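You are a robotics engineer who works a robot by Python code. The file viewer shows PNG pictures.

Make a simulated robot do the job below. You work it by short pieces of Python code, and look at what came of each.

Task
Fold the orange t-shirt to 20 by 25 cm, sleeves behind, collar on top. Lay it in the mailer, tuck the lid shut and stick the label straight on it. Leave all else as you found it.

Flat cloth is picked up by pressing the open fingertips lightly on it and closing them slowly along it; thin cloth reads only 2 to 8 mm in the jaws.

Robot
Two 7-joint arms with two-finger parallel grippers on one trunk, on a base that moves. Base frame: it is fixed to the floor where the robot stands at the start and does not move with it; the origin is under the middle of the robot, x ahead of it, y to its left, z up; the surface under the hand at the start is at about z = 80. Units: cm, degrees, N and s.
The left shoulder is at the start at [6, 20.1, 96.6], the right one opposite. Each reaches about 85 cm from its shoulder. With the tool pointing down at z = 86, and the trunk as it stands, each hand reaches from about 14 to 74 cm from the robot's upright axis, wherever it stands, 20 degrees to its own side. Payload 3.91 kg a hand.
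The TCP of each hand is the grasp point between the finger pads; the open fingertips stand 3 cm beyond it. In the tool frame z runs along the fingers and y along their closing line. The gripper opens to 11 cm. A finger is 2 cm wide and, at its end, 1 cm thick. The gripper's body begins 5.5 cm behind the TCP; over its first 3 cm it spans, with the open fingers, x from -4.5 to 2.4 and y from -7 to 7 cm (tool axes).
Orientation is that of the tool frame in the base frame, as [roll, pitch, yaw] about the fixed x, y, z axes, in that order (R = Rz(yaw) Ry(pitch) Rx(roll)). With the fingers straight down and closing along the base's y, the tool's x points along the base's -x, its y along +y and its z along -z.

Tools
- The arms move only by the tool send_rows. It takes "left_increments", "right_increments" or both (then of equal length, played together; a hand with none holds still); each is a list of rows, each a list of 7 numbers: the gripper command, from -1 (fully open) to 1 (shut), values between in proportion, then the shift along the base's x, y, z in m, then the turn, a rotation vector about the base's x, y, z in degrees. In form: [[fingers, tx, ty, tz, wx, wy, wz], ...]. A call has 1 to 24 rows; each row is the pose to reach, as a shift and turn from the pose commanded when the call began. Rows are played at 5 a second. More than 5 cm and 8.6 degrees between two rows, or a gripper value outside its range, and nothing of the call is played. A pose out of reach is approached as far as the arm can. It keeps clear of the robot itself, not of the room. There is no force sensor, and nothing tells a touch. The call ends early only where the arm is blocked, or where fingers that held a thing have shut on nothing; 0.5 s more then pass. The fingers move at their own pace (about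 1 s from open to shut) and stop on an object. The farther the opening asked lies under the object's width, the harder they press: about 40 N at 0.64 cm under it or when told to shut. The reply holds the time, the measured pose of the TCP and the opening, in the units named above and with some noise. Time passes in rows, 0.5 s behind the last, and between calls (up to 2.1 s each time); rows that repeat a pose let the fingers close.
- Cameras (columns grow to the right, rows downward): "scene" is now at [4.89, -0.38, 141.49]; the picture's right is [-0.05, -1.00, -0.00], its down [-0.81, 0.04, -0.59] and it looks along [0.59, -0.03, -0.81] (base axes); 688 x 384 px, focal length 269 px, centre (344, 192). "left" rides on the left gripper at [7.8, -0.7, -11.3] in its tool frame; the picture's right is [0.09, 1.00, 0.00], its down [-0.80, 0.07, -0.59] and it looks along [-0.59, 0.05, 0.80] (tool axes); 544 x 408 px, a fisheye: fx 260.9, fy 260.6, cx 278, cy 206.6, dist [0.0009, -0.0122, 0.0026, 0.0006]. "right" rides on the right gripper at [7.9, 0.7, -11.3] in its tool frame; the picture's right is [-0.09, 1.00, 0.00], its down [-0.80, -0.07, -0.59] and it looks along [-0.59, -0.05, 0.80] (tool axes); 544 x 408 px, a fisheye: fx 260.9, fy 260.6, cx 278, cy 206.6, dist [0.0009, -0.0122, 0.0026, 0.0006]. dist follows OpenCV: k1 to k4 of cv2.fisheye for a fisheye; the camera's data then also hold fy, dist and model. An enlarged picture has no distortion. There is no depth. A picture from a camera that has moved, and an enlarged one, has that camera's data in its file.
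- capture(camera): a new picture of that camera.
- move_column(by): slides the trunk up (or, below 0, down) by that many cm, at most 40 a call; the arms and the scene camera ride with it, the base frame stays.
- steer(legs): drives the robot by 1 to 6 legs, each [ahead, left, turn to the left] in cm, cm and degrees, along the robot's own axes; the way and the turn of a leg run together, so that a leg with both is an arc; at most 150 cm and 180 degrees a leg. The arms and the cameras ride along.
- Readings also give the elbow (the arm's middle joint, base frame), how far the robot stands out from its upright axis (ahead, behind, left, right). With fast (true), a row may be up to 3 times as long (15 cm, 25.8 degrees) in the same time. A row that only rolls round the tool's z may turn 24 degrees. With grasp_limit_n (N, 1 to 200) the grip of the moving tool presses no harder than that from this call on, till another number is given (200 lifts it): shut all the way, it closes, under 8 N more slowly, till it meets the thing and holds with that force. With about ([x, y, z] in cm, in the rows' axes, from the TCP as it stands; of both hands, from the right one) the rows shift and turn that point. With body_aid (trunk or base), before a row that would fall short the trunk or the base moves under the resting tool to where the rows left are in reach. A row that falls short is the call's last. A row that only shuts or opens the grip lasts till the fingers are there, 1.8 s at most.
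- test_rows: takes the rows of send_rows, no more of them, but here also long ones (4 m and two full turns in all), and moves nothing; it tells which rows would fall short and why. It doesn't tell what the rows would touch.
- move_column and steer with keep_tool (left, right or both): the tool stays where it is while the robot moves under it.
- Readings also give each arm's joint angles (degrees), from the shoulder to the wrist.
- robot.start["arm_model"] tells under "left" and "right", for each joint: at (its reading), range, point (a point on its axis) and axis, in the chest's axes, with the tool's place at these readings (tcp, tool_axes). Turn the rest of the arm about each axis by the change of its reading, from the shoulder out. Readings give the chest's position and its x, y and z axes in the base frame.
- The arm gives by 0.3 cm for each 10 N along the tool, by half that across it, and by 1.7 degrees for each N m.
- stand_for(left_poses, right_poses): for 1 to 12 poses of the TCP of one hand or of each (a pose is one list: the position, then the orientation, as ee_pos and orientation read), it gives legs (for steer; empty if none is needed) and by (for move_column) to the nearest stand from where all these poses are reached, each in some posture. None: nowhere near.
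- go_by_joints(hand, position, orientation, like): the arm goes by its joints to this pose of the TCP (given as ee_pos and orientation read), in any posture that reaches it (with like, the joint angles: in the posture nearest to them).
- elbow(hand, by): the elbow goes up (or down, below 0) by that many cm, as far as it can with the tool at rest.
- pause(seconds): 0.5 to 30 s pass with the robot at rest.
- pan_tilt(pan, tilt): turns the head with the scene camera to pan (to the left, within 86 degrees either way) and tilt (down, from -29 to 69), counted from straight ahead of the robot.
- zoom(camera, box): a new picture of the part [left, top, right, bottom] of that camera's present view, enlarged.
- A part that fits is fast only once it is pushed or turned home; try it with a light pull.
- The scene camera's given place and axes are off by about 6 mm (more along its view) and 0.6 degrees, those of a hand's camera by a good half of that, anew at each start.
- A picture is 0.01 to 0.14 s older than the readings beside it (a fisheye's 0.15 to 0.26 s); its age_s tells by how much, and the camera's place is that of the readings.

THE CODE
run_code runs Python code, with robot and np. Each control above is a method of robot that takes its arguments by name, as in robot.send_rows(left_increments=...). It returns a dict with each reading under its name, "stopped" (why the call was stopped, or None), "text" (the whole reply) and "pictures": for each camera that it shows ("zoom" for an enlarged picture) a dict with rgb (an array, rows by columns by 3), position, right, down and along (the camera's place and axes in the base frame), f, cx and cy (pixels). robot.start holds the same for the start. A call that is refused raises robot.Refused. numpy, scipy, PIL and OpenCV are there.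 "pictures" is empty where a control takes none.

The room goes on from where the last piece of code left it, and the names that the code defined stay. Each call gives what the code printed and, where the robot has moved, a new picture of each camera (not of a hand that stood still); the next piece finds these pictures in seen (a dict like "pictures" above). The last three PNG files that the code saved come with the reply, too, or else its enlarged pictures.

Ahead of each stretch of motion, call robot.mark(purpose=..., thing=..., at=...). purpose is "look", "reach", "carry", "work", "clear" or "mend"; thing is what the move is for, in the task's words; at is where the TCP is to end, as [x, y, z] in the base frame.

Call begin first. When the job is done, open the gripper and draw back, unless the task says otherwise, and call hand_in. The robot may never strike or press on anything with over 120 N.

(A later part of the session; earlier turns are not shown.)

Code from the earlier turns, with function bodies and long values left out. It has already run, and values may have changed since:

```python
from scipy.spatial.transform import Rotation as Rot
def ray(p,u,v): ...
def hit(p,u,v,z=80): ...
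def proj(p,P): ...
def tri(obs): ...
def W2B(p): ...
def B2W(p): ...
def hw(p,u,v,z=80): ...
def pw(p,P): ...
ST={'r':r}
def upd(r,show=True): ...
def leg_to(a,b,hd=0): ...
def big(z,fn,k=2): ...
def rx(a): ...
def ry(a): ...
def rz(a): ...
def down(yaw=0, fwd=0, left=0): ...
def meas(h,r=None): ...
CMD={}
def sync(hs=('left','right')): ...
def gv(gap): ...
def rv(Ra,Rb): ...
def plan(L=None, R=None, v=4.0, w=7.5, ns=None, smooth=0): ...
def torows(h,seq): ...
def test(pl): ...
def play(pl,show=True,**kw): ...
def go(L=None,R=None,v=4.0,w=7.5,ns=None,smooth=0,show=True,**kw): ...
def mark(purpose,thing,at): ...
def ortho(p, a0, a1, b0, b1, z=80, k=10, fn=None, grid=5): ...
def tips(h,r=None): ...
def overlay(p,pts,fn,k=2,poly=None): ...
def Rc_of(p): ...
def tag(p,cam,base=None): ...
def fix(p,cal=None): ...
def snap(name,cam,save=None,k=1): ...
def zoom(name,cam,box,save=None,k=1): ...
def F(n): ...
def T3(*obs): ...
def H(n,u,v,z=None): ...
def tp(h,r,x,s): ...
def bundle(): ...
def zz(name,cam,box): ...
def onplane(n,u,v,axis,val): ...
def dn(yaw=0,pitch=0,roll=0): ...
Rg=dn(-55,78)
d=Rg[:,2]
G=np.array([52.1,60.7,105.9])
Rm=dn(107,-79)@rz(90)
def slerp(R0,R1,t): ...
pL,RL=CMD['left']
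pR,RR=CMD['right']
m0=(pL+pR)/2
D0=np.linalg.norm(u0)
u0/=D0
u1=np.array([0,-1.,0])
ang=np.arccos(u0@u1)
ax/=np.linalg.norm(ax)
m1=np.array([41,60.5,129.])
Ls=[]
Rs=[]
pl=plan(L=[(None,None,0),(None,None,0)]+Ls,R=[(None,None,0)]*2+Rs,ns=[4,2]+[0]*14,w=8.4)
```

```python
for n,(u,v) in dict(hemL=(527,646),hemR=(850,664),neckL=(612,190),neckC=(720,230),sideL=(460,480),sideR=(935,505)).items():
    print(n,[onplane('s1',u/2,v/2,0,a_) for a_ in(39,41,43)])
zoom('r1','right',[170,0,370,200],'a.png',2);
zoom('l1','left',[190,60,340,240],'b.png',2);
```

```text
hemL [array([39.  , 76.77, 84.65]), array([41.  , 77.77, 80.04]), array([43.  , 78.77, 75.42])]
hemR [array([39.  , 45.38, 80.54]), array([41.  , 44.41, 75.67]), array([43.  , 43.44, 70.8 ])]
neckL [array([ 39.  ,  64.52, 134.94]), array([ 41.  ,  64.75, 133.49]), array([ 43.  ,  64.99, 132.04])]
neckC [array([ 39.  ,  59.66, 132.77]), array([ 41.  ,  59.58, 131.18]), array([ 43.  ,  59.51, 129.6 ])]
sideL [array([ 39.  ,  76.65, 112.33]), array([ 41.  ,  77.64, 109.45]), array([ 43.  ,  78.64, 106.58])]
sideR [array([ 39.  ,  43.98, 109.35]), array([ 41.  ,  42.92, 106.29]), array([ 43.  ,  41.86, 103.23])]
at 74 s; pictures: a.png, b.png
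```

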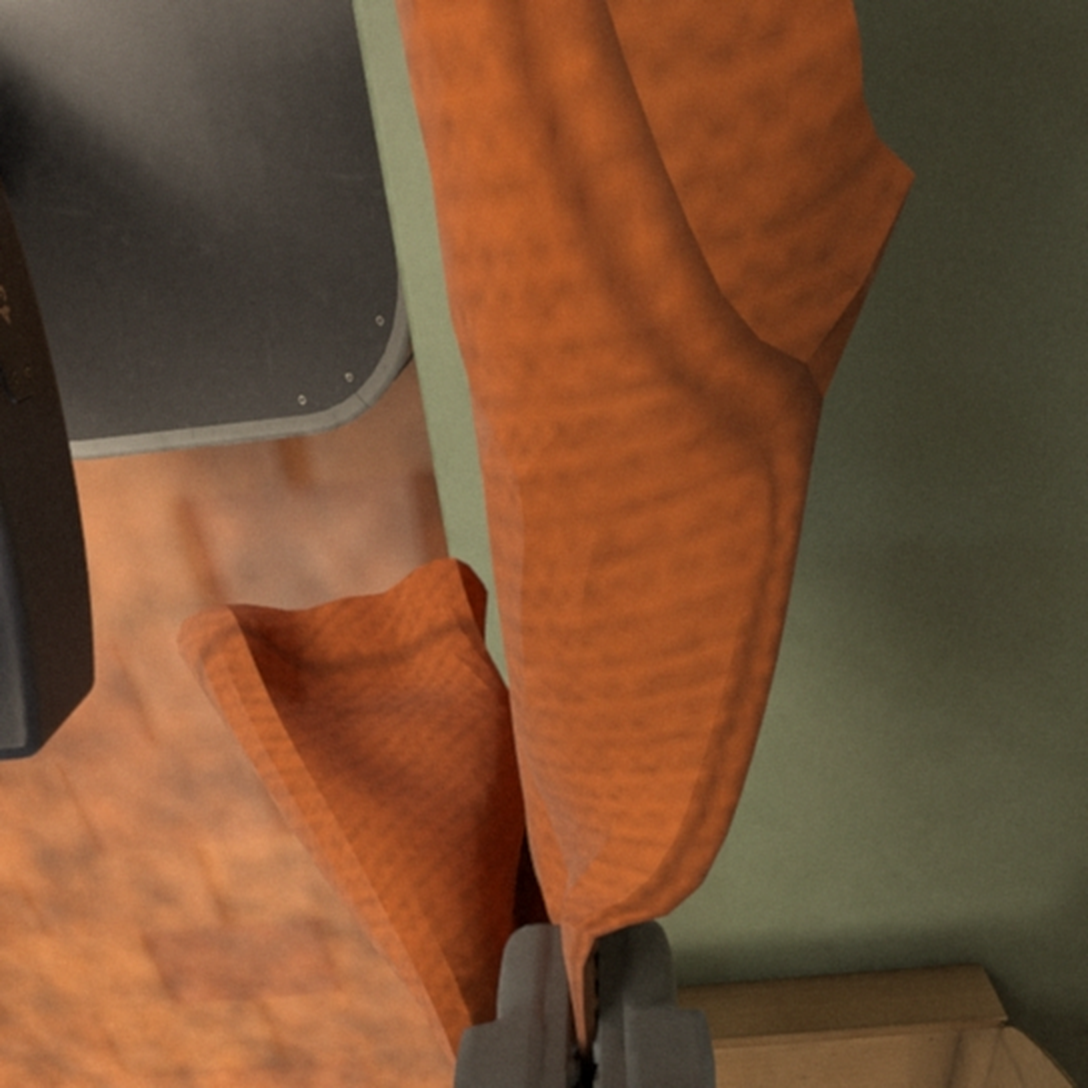

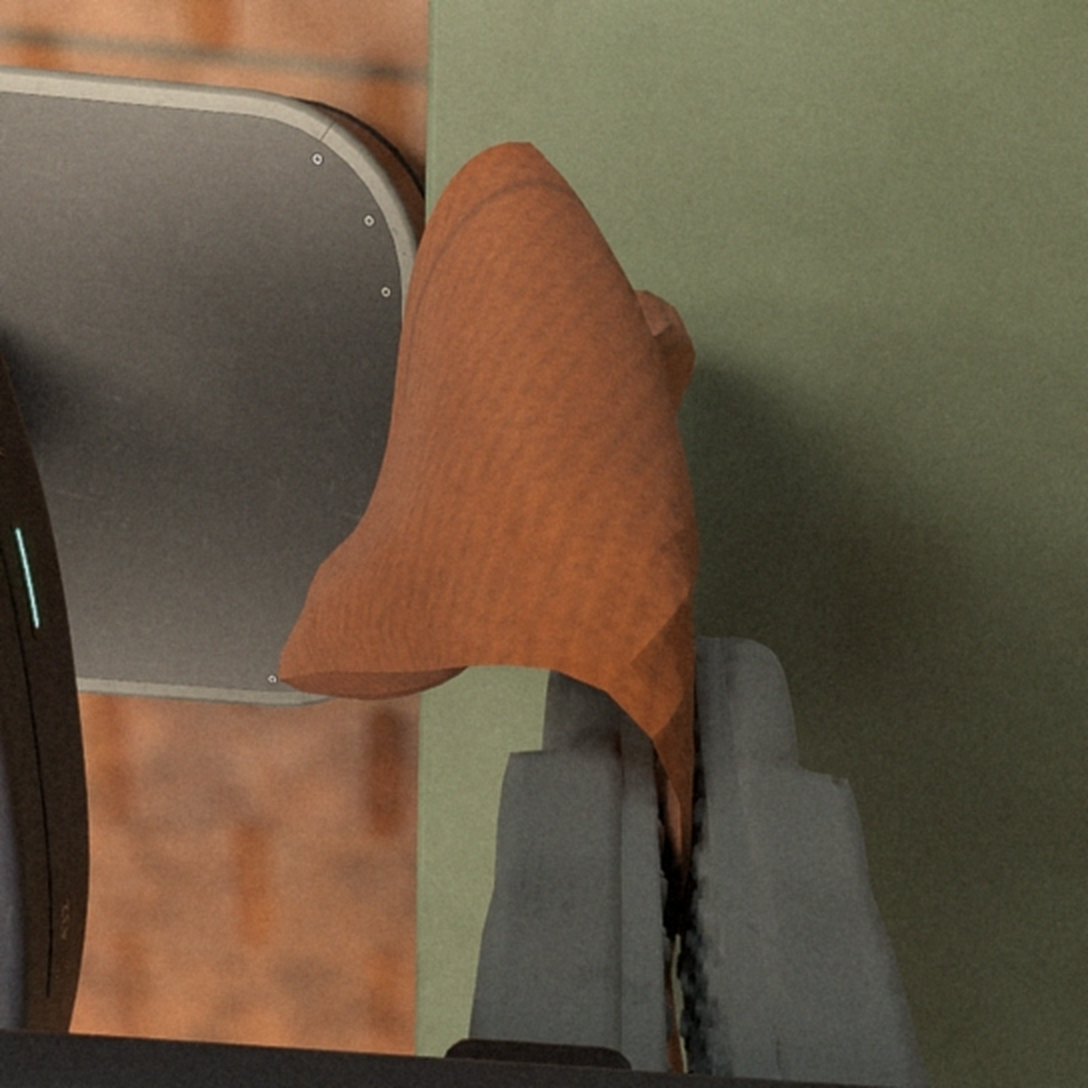

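```python
BC=60.5
def pair(pts,half=14.65):
    L=[([a,BC+half,z],down(-90,f),g) for a,z,f,g in pts]; R=[([a,BC-half,z],down(-90,f),g) for a,z,f,g in pts]
    return L,R
L,R=pair([(32,128.5,0,0),(31,120,0,0),(33,112,-3,0),(40,104,-12,0),(52,96,-25,0)])
pl=plan(L,R,v=3,smooth=1)
test(pl)
mark('work','orange t-shirt',[64,75,96])
play(pl)
if not ST['r']['stopped']:
    upd(robot.steer(legs=[leg_to(12,60.5,0)])); sync()
zoom('s1','scene',[220,100,470,330],'b.png',2);
```

```text
TEST n 19 : every row is in reach
t 79.3 stopped None
  left W [51.92 75.13 96.13] ori [-154.9, 0.1, 94.0] gap 0.31 q [-21.1, 58.6, -25.6, 73.7, 4.1, 77.7, -86.4] elb [ 35.53  77.2  133.7 ]
  right W [51.87 45.84 96.16] ori [-154.7, 0.2, 94.5] gap 0.24 q [-16.6, 56.6, -18.8, 74.6, -1.6, 77.4, 97.9] elb [ 35.91  41.77 133.9 ]
  base W [ 2.73 60.46] hd 0.2 chest z 113.62
  err left [-0.08 -0.02  0.13] [-0.1  0.1 -0.4]
  err right [-0.13 -0.01  0.16] [-0.2  0.3  0.1]
t 81.1 stopped None
  left W [61.17 74.98 96.14] ori [-154.9, 0.1, 93.8] gap 0.31 q [-21.0, 58.6, -25.6, 73.7, 4.1, 77.7, -86.4] elb [ 44.85  77.09 133.7 ]
  right W [60.97 45.66 96.2 ] ori [-154.9, 0.1, 94.1] gap 0.24 q [-16.6, 56.4, -18.7, 74.8, -1.6, 77.1, 97.9] elb [ 45.03  41.67 134.  ]
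  base W [11.6  60.45] hd 0.1 chest z 113.62
at 81 s; pictures: scene, right, left, b.png
```

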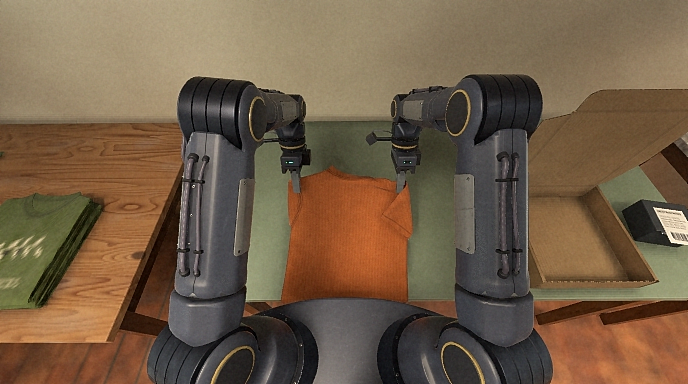

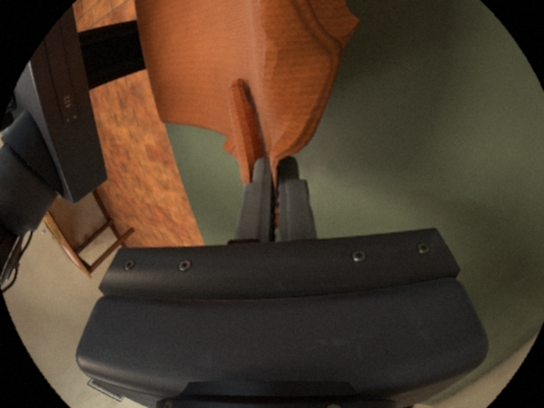

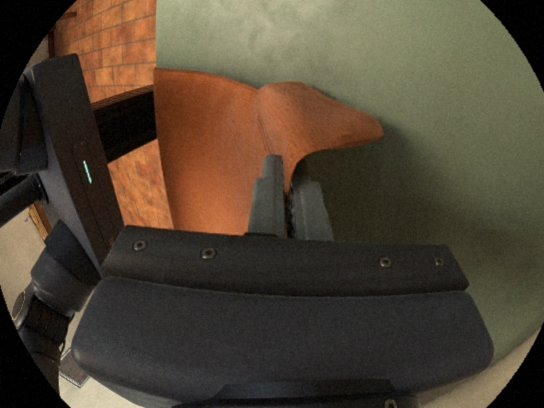

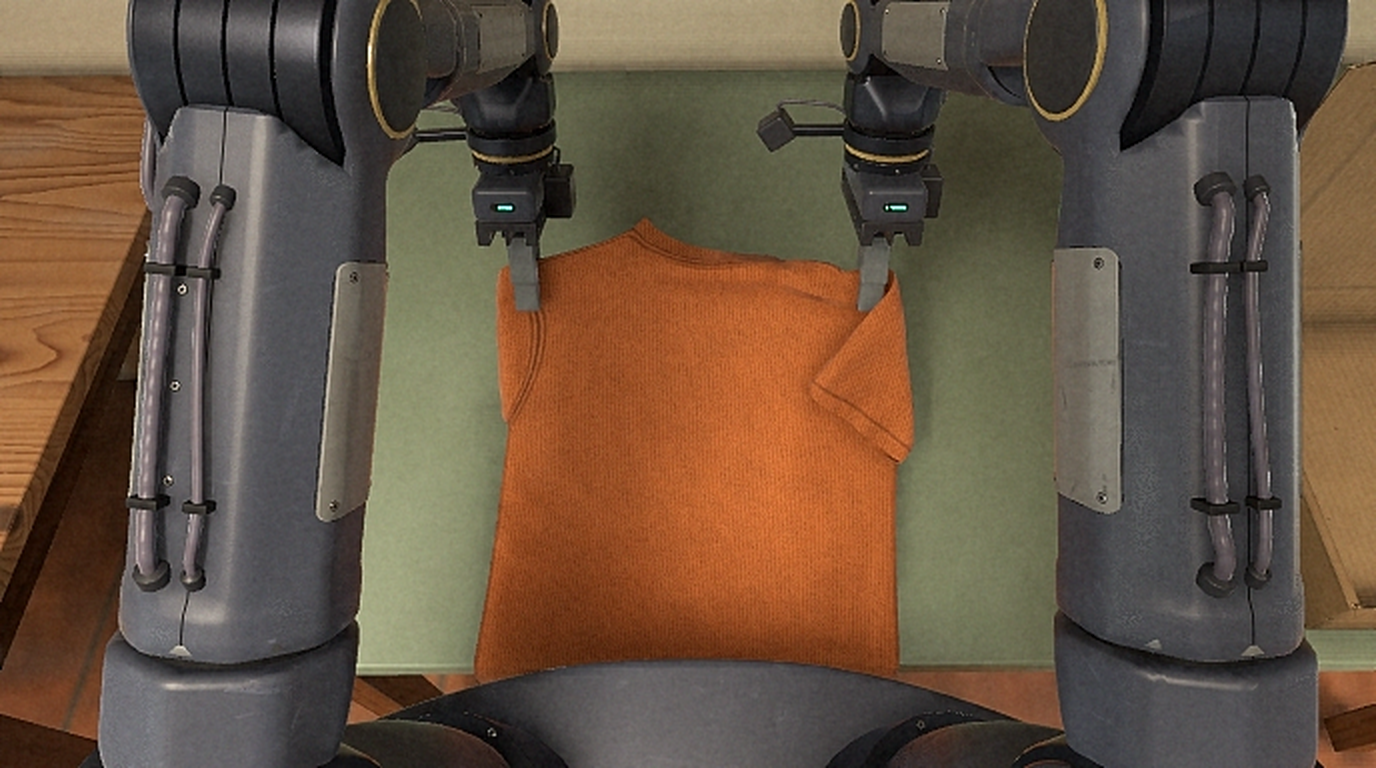

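```python
print(ST['r']['time_s'],CMD)
zoom('l1','left',[230,50,420,230],'a.png',2)
snap('l0','left')
for z_ in (82,84,86,88): print(z_,onplane('l0',383,130,2,z_),onplane('l0',262,88,2,z_))
zoom('r1','right',[190,0,390,200],'b.png',2)
zoom('s2','scene',[270,150,430,250],'c.png',2)
for n,(u,v) in dict(L=(476,668),R=(898,668)).items(): print(n,H('s1',u/2,v/2))
```

```text
81.1 {'left': (array([61.17, 74.98, 96.14]), array([[ 0.01,  0.91, -0.42],
       [ 1.  , -0.01,  0.  ],
       [-0.  , -0.42, -0.91]])), 'right': (array([60.97, 45.66, 96.2 ]), array([[ 0.01,  0.91, -0.42],
       [ 1.  , -0.01,  0.  ],
       [-0.  , -0.42, -0.91]]))}
82 [64.92 75.82 82.  ] [52.08 77.4  82.  ]
84 [64.93 76.35 84.  ] [53.13 77.81 84.  ]
86 [64.93 76.89 86.  ] [54.19 78.21 86.  ]
88 [64.94 77.43 88.  ] [55.24 78.62 88.  ]
L [32.78 78.75 80.  ]
R [32.81 44.03 80.  ]
at 84 s; pictures: a.png, b.png, c.png
```

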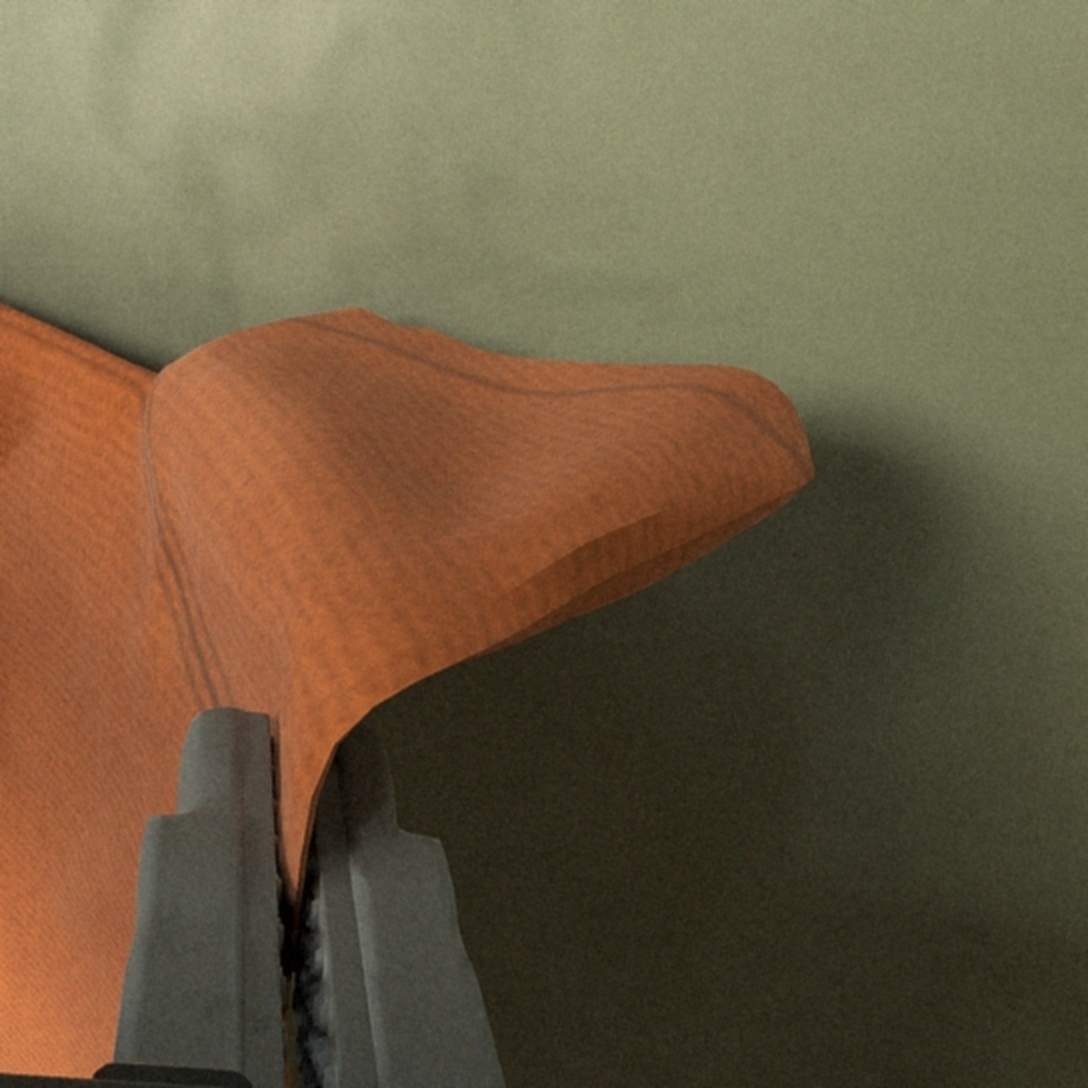

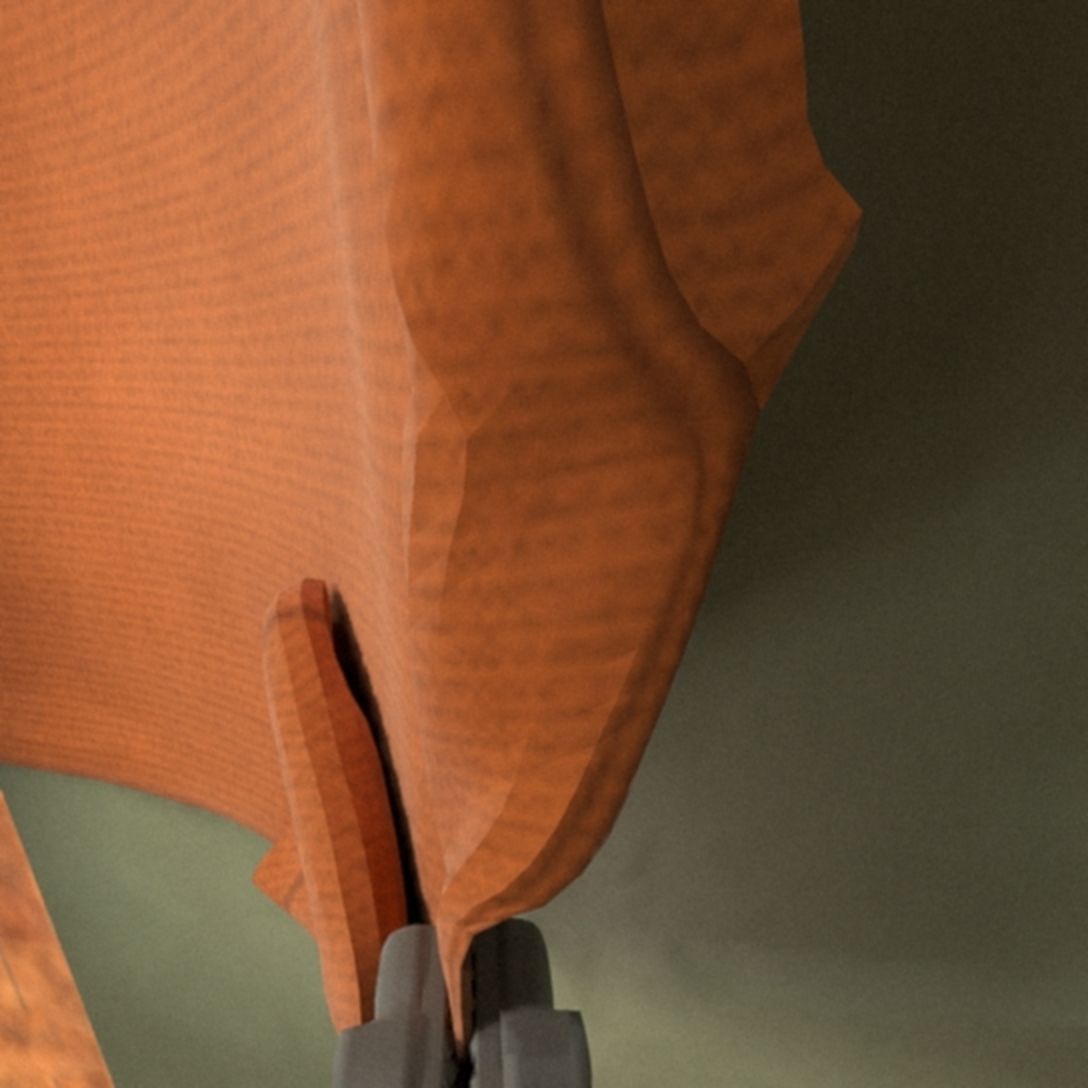

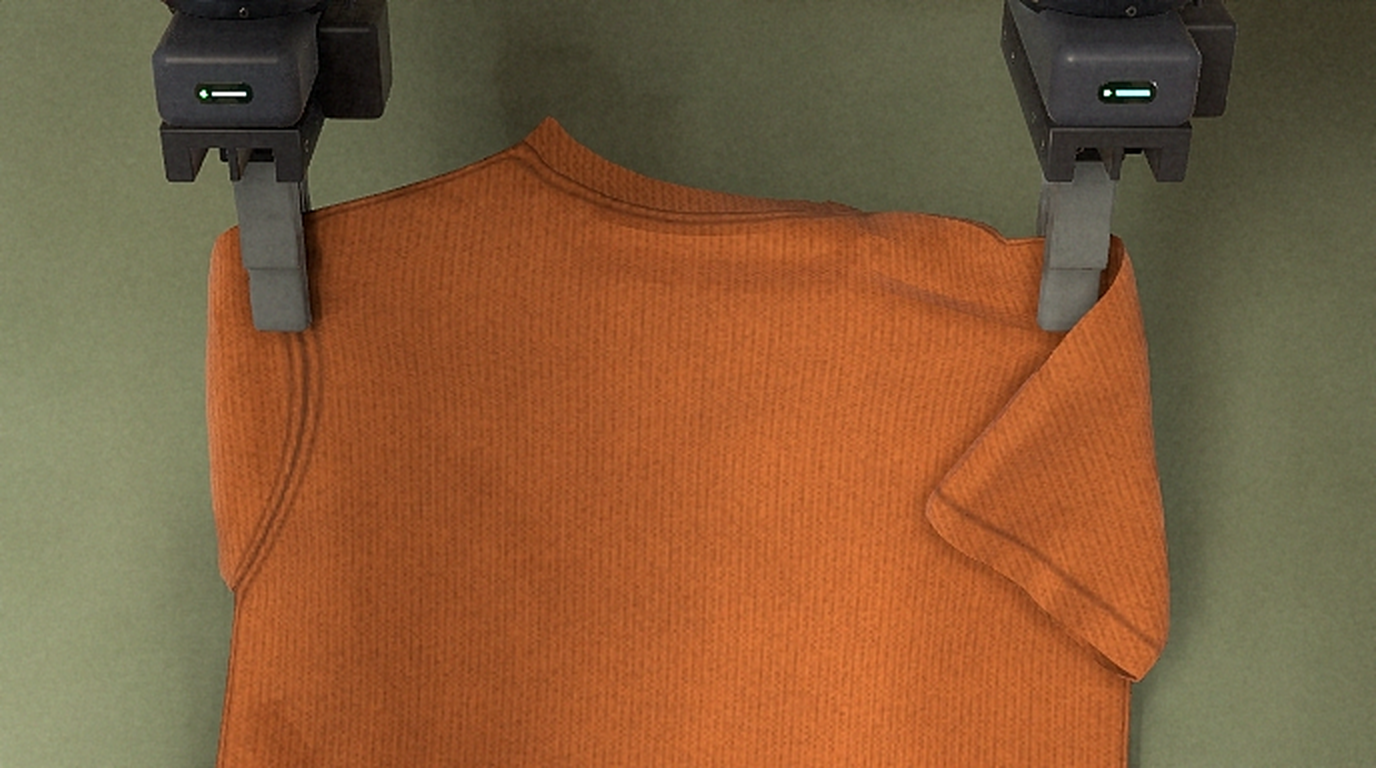

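```python
def pair2(pts,half=14.65):
    L=[([a,b+half,z],down(-90+yl,f,out),g) for a,b,z,f,yl,out,g in pts]; R=[([a,b-half,z],down(-90,f),g) for a,b,z,f,yl,out,g in pts]
    return L,R
L,R=pair2([(62,67.5,95,-25,10,8,0),(63,68.5,91.5,-25,15,12,0),(66,65,88.5,-25,15,12,0),(70,61.5,86,-22,8,6,0)],half=14.4)
pl=plan(L,R,v=2.2,smooth=1)
test(pl)
mark('work','orange t-shirt',[70,76,86])
play(pl)
zoom('s1','scene',[240,130,460,320],'b.png',2);
```

```text
TEST n 12 : every row is in reach
t 87.7 stopped None
  left W [69.99 75.88 85.99] ori [-159.1, -9.3, 102.0] gap 0.31 q [-13.2, 81.7, -28.0, 43.2, 4.4, 81.8, -75.9] elb [ 50.42  75.25 120.9 ]
  right W [70.11 47.21 85.98] ori [-157.7, -0.2, 94.3] gap 0.24 q [-9.3, 80.2, -17.7, 42.8, 0.2, 81.6, 96.5] elb [ 50.9   43.62 121.  ]
  base W [11.6  60.45] hd 0.0 chest z 113.71
  err left [-0.01 -0.02 -0.01] [ 0.38 -0.07  0.07]
  err right [ 0.11  0.11 -0.02] [ 0.2  0.3 -0.1]
at 88 s; pictures: scene, right, left, b.png
```

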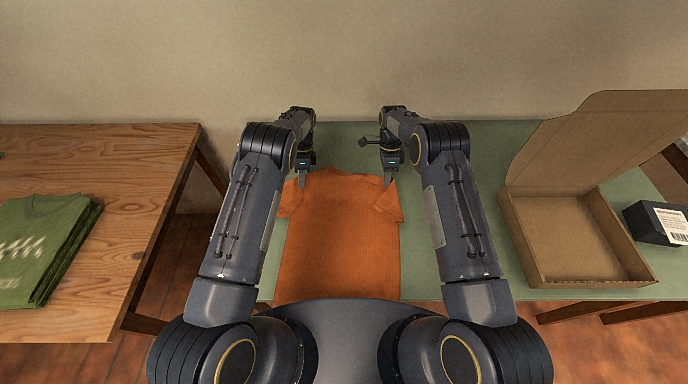

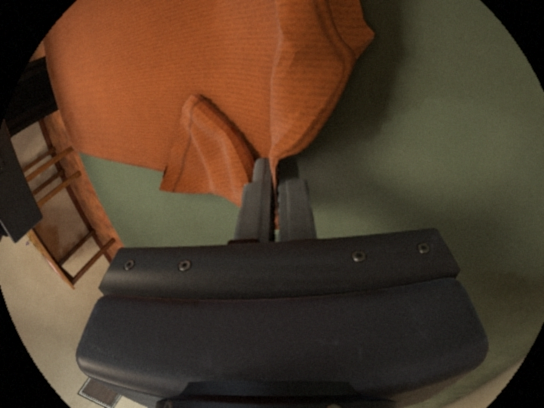

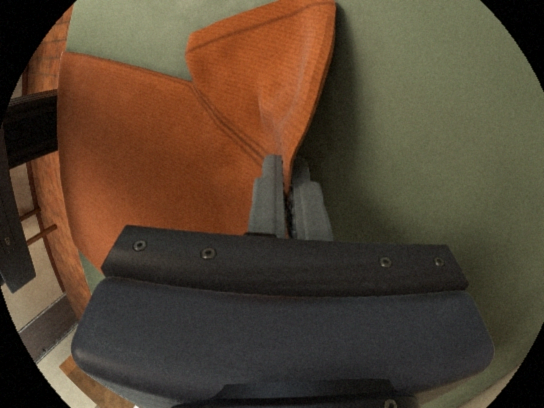

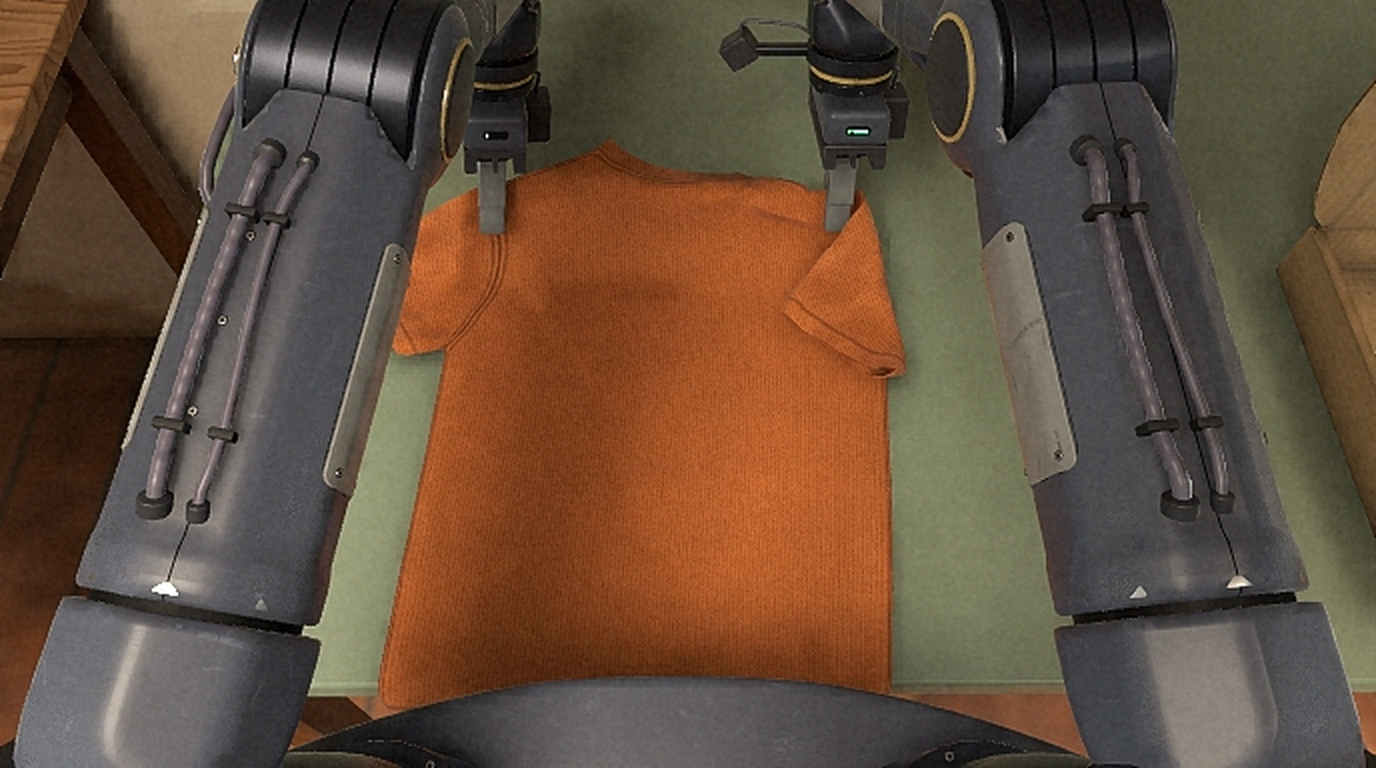

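```python
for n,(u,v) in dict(L=(378,692),R=(891,690),Lp=(446,350),Rp=(886,380)).items(): print(n,H('s1',u/2,v/2,80.3))
zoom('s2','scene',[255,275,315,310],'a.png',1)
zoom('s3','scene',[370,275,430,310],'b.png',1)
zoom('l1','left',[30,20,130,120],'c.png',1);
```

```text
L [32.46 80.93 80.3 ]
R [32.62 46.19 80.3 ]
Lp [58.7  79.29 80.3 ]
Rp [55.93 43.96 80.3 ]
at 88 s; pictures: a.png, b.png, c.png
```

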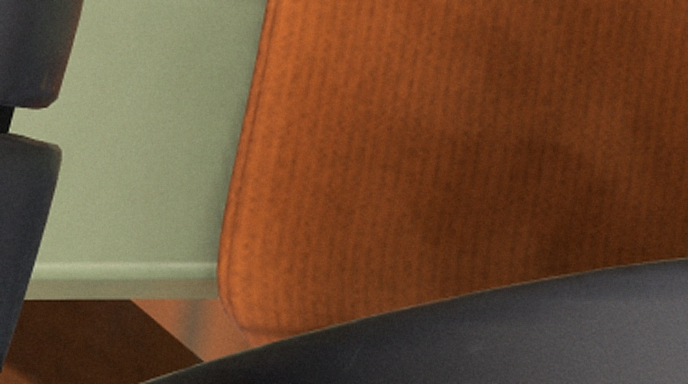

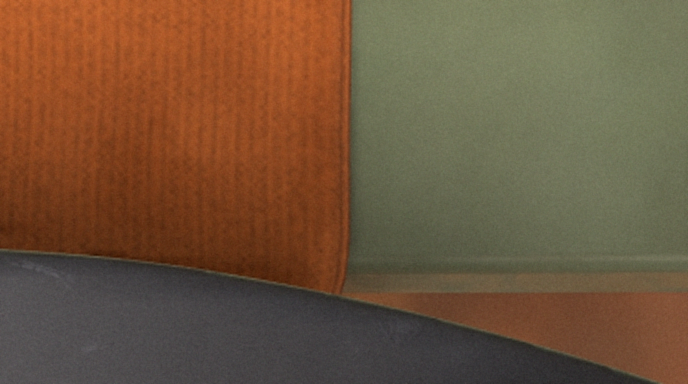

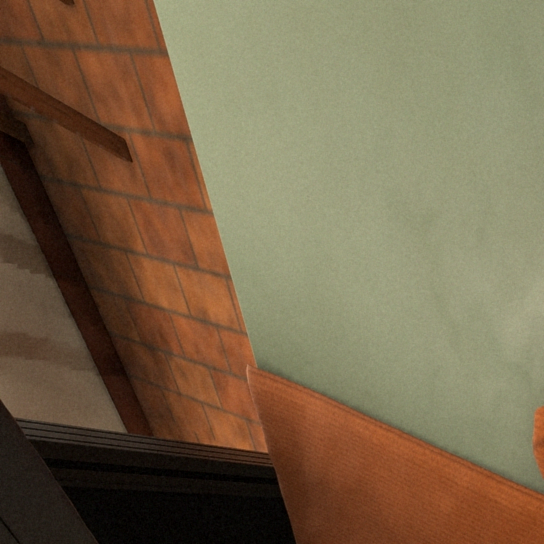

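```python
L,R=pair2([(72,63,85,-20,4,3,0),(74.3,63.5,84.0,-17,0,0,0)],half=14.5)
pl=plan(L,R,v=1.5)
test(pl)
mark('work','orange t-shirt',[74.3,78,84])
play(pl)
zoom('s1','scene',[240,130,460,320],'a.png',2)
zoom('s2','scene',[255,275,315,310],'b.png',1)
for n,(u,v) in dict(L=(378,692),R=(891,690)).items(): print(n,H('s1',u/2,v/2,80.3))
```

```text
TEST n 4 : every row is in reach
t 89.8 stopped None
  left W [74.37 78.01 84.01] ori [-163.1, 0.0, 94.4] gap 0.31 q [-5.1, 86.7, -24.0, 28.9, 4.7, 82.7, -88.7] elb [ 51.49  78.68 116.6 ]
  right W [74.42 49.2  83.97] ori [-162.8, 0.1, 94.3] gap 0.24 q [-7.9, 90.0, -17.8, 24.4, 0.2, 85.2, 98.1] elb [ 51.5   44.88 115.3 ]
  base W [11.6  60.45] hd 0.1 chest z 113.71
  err left [0.07 0.01 0.01] [-0.  -0.1 -0. ]
  err right [ 0.12  0.2  -0.03] [-0.1  0.2 -0.1]
L [32.47 80.94 80.3 ]
R [32.63 46.21 80.3 ]
at 90 s; pictures: scene, right, left, a.png, b.png
```

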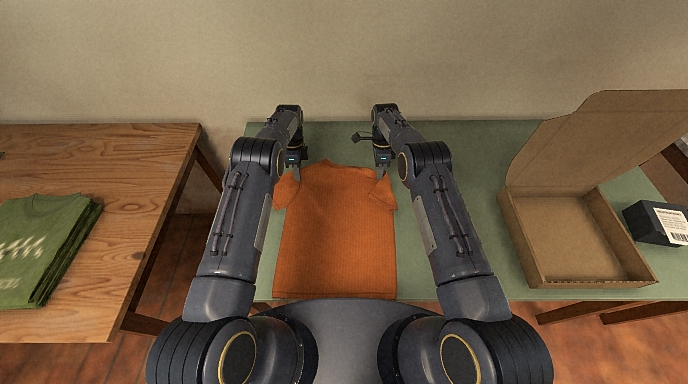

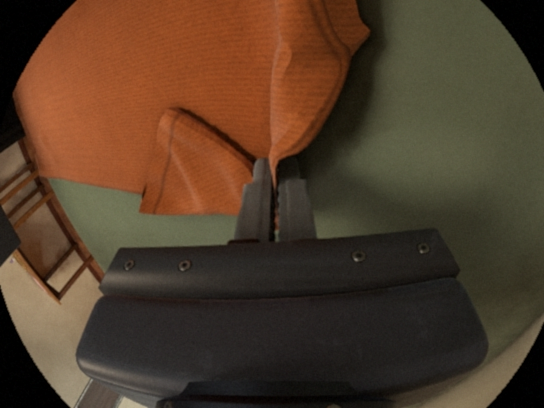

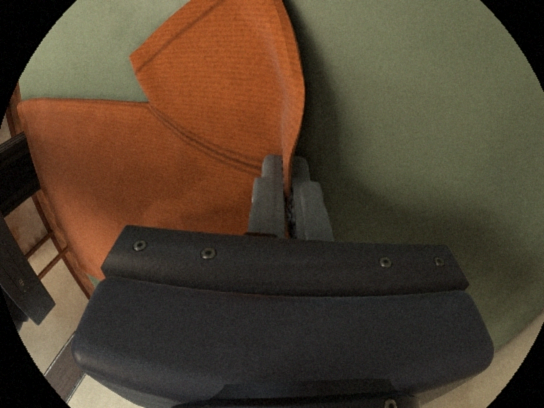

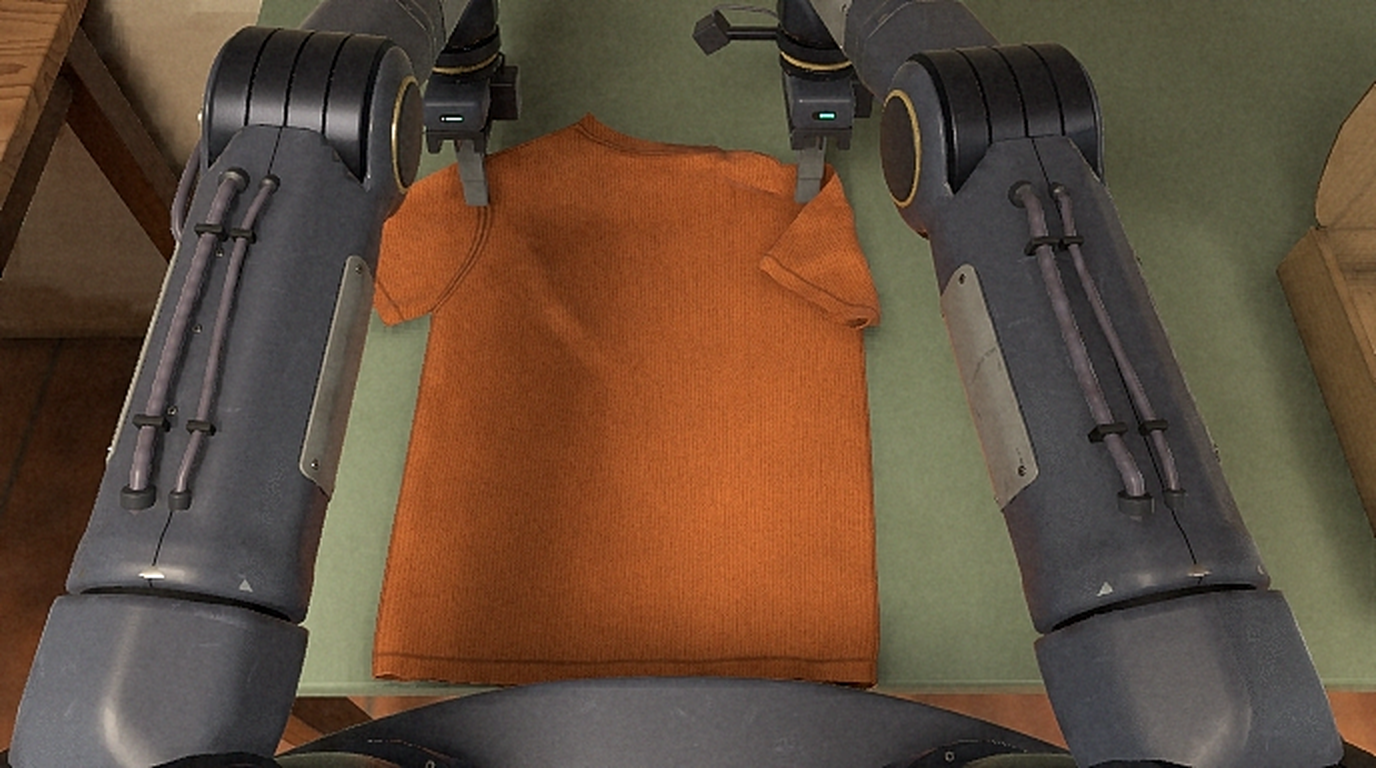

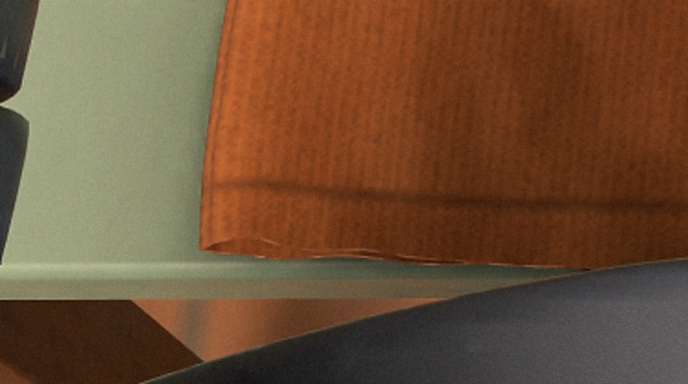

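```python
mark('clear','orange t-shirt',[68,88,97])
pl=plan(L=[([74.6,78,84.2],None,3),([75.5,78,89],down(-90,-5),3),([72,84,96],down(-45,0),3.5),([68,89,97],down(0,0),4)],
        R=[([74.6,49,84.2],None,3),([75.5,49,89],down(-90,-5),3),([66,42,97],down(-45,0),3.5),([52,36,99],down(0,0),4)],ns=[3,0,0,0],w=8.4,smooth=1)
test(pl); play(pl)
upd(robot.steer(legs=[leg_to(5.5,63.5,0)])); sync()
zoom('s1','scene',[230,130,460,300],'a.png',2)
ortho(F('s1'),28,85,35,98,z=80.4,k=16,fn='b.png');
```

```text
TEST n 17 : every row is in reach
t 94.2 stopped None
  left W [68.01 88.98 96.95] ori [-179.9, -0.1, -175.4] gap 4.0 q [-19.2, 54.8, -47.4, 77.4, 21.1, 56.0, -22.9] elb [ 43.98  78.96 135.  ]
  right W [52.05 36.02 98.99] ori [179.7, -0.2, -175.4] gap 3.96 q [-1.6, 23.9, -6.5, 115.7, -26.1, 42.1, 15.4] elb [ 31.71  30.26 142.8 ]
  base W [11.6  60.45] hd 0.1 chest z 113.58
  err left [ 0.01 -0.02 -0.05] [-0.1  0.1  0.2]
  err right [ 0.05  0.02 -0.01] [0.3 0.2 0.2]
t 95.6 stopped None
  left W [61.97 91.91 97.04] ori [-179.9, -0.1, -175.8] gap 4.0 q [-19.3, 54.7, -47.4, 77.4, 21.0, 56.1, -23.0] elb [ 37.9   81.93 135.1 ]
  right W [45.87 39.08 99.02] ori [-179.9, 0.0, -175.7] gap 3.96 q [-2.2, 23.9, -6.8, 115.9, -26.6, 42.0, 16.2] elb [ 25.63  33.33 142.8 ]
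  base W [ 6.19 63.6 ] hd 0.2 chest z 113.58
at 96 s; pictures: scene, right, left, a.png, b.png
```

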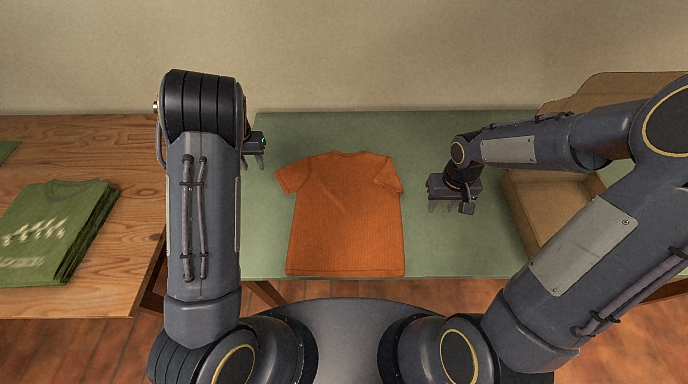

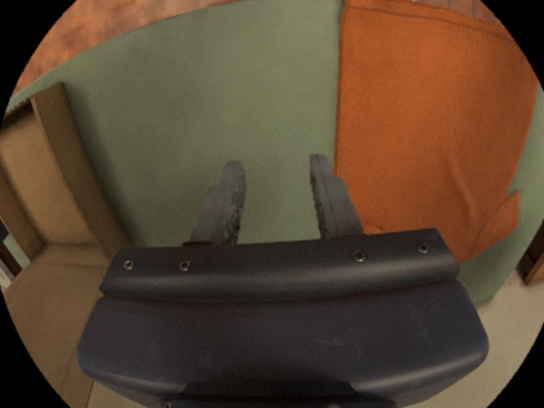

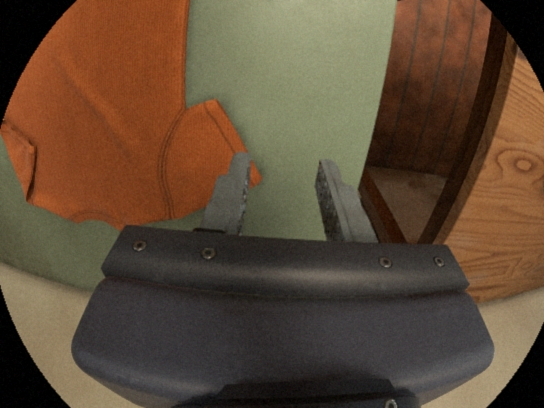

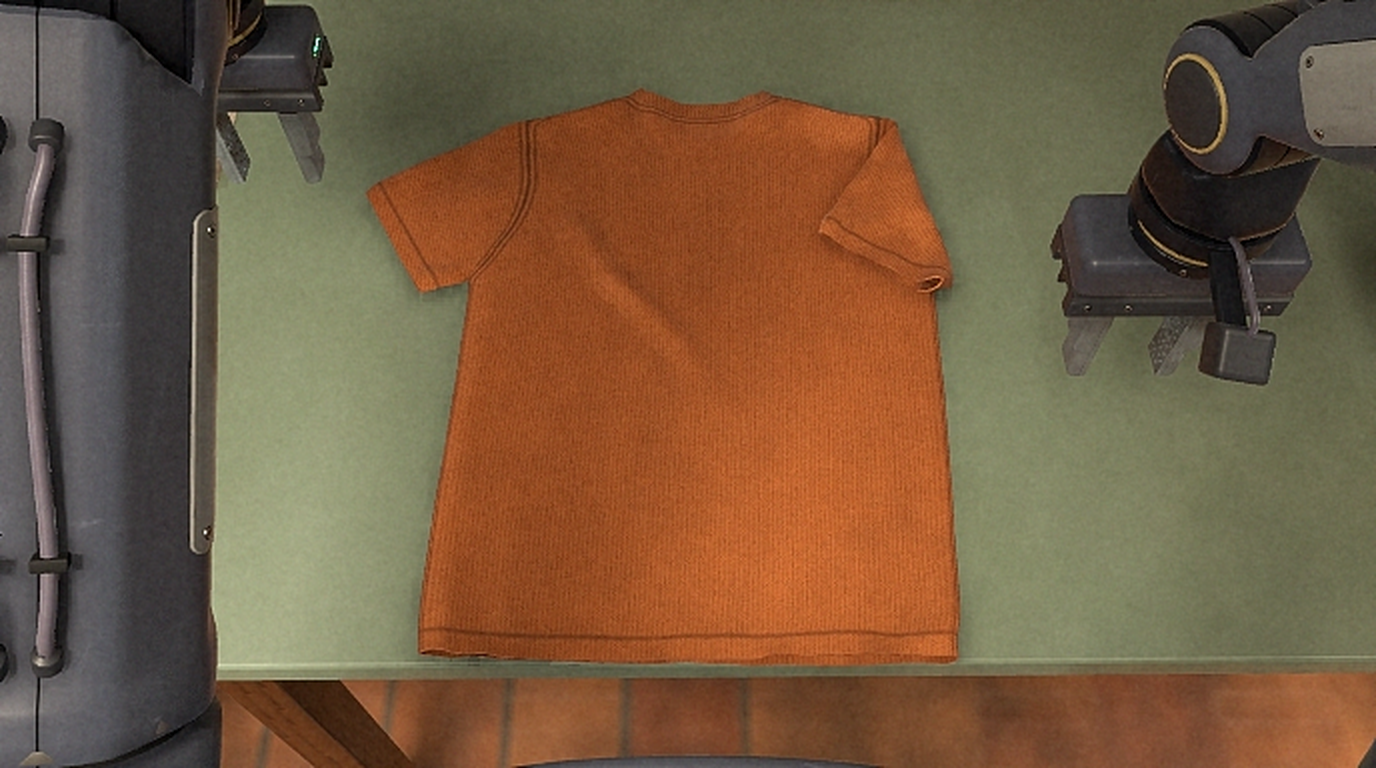

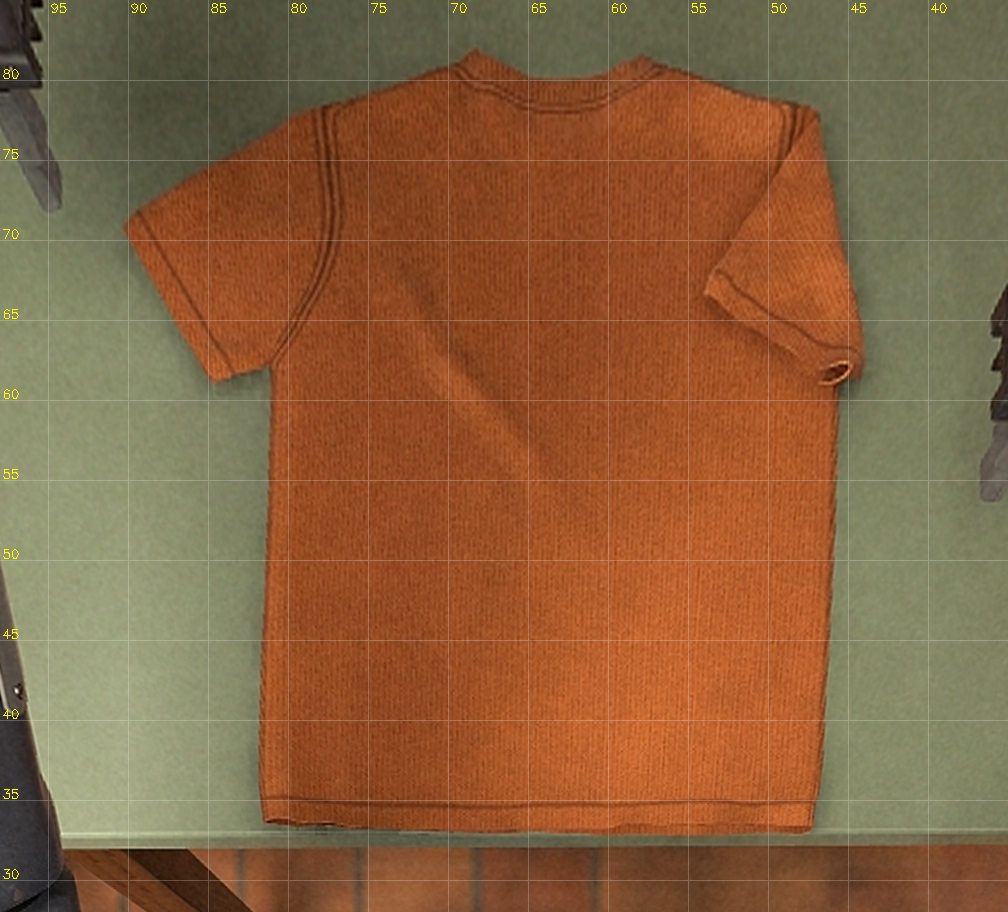

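```python
def tw(tip,Rm,g): return (np.array(tip,float)-3*Rm[:,2],Rm,g)
def tipm(h): p,Rm=meas(h); return p+3*Rm[:,2]
RL0=dn(30); RR0=dn(0,-8)
pl=plan(L=[tw([66,88.5,91],dn(20),4),tw([68,87.4,85],RL0,4),tw([68,87.4,81],RL0,4),tw([68,87.4,79.95],RL0,4)],
        R=[tw([39,66,92],dn(0,-6),4),tw([35.8,80.6,85],RR0,4),tw([35.8,80.6,81.1],RR0,4),tw([35.8,80.6,80.1],RR0,4)],v=[4.5,4,2.5,0.6],smooth=0)
test(pl)
mark('reach','orange t-shirt',[68,87.4,83])
play(pl)
print(tipm('left'),tipm('right'))
zoom('l1','left',[200,100,360,240],'a.png',1);zoom('r1','right',[200,100,360,240],'b.png',1);
```

```text
TEST n 16 : every row is in reach
t 99.0 stopped None
  left W [68.02 87.51 83.22] ori [-179.8, 0.1, -145.6] gap 3.98 q [-12.1, 77.8, -44.1, 58.0, 29.4, 52.5, 11.6] elb [ 44.14  79.65 122.8 ]
  right W [36.21 80.68 83.23] ori [180.0, -7.9, -175.7] gap 3.96 q [-47.0, 76.6, 3.2, 87.6, -16.9, 37.4, 65.2] elb [ 34.36  63.35 129.3 ]
  base W [ 6.18 63.6 ] hd 0.2 chest z 113.65
  err left [0.02 0.11 0.27] [-0.12 -0.19 -0.  ]
  err right [-0.01  0.08  0.16] [-0.  -0.1 -0.1]
[68.03 87.5  80.22] [35.79 80.68 80.26]
at 99 s; pictures: scene, right, left, a.png, b.png
```

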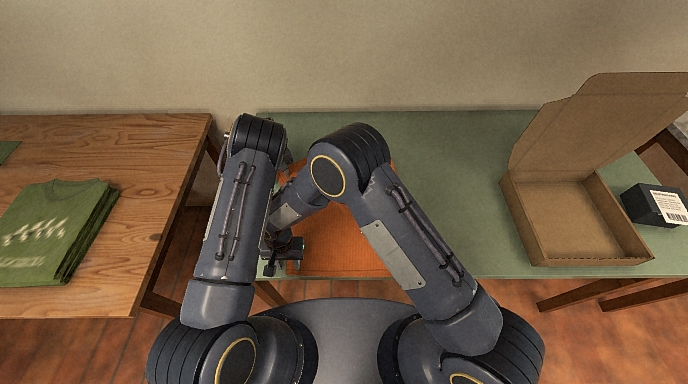

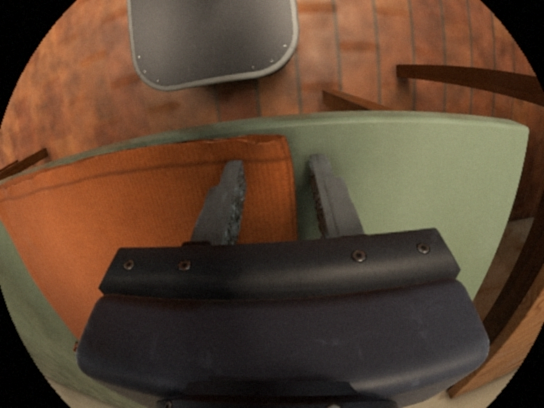

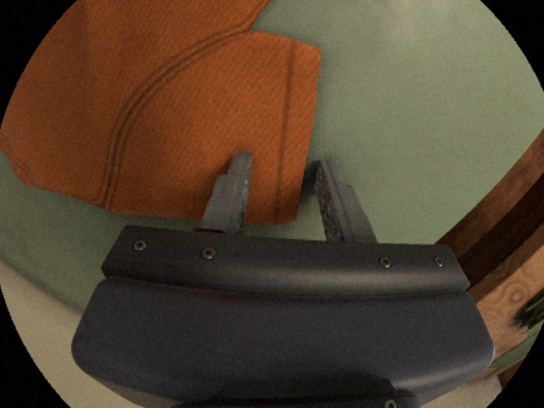

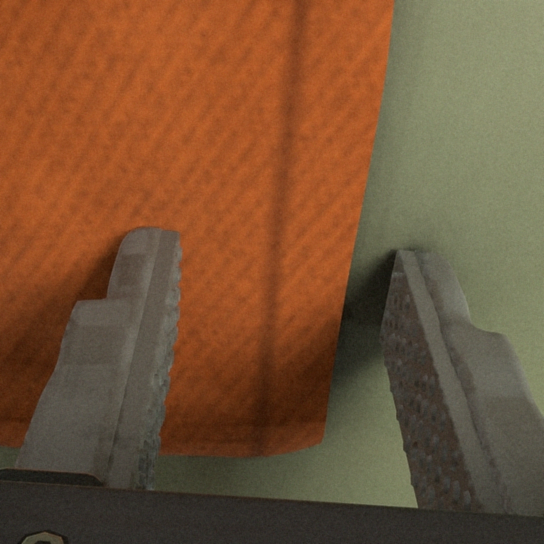

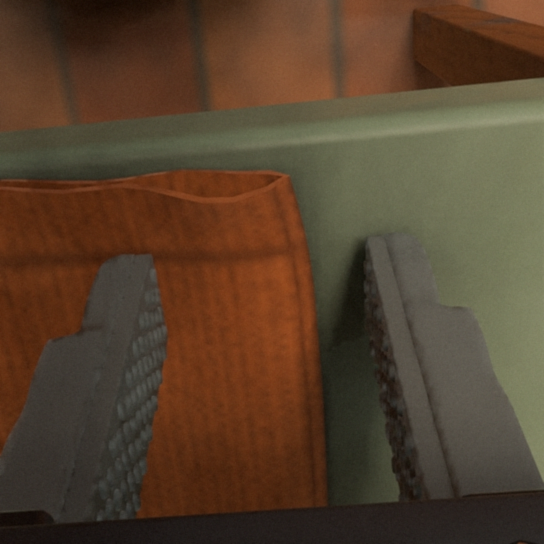

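```python
nL=RL0[:,1]
tL=np.array([68,87.4,79.97])-1.2*nL; tR=np.array([35.8,79.4,80.0])
mark('reach','orange t-shirt',tL+[0,0,3])
go(L=[tw(tL,RL0,0),tw(tL,RL0,0)],R=[tw(tR,RR0,0),tw(tR,RR0,0)],ns=[7,2])
zoom('l1','left',[200,100,360,240],'a.png',1);zoom('r1','right',[200,100,360,240],'b.png',1);
```

```text
t 101.0 stopped None
  left W [68.66 86.54 83.23] ori [179.9, 0.2, -145.6] gap 0.51 q [-12.6, 79.0, -44.3, 55.8, 29.1, 53.8, 13.5] elb [ 44.3   79.13 122.2 ]
  right W [36.3  79.62 83.23] ori [180.0, -7.8, -175.6] gap 0.35 q [-46.4, 75.6, 2.6, 89.7, -17.2, 36.0, 64.7] elb [ 34.52  62.84 129.7 ]
  base W [ 6.18 63.61] hd 0.2 chest z 113.63
  err left [0.06 0.18 0.26] [ 0.19 -0.12  0.  ]
  err right [0.08 0.22 0.26] [ 0.  -0.2  0. ]
at 101 s; pictures: scene, right, left, a.png, b.png
```

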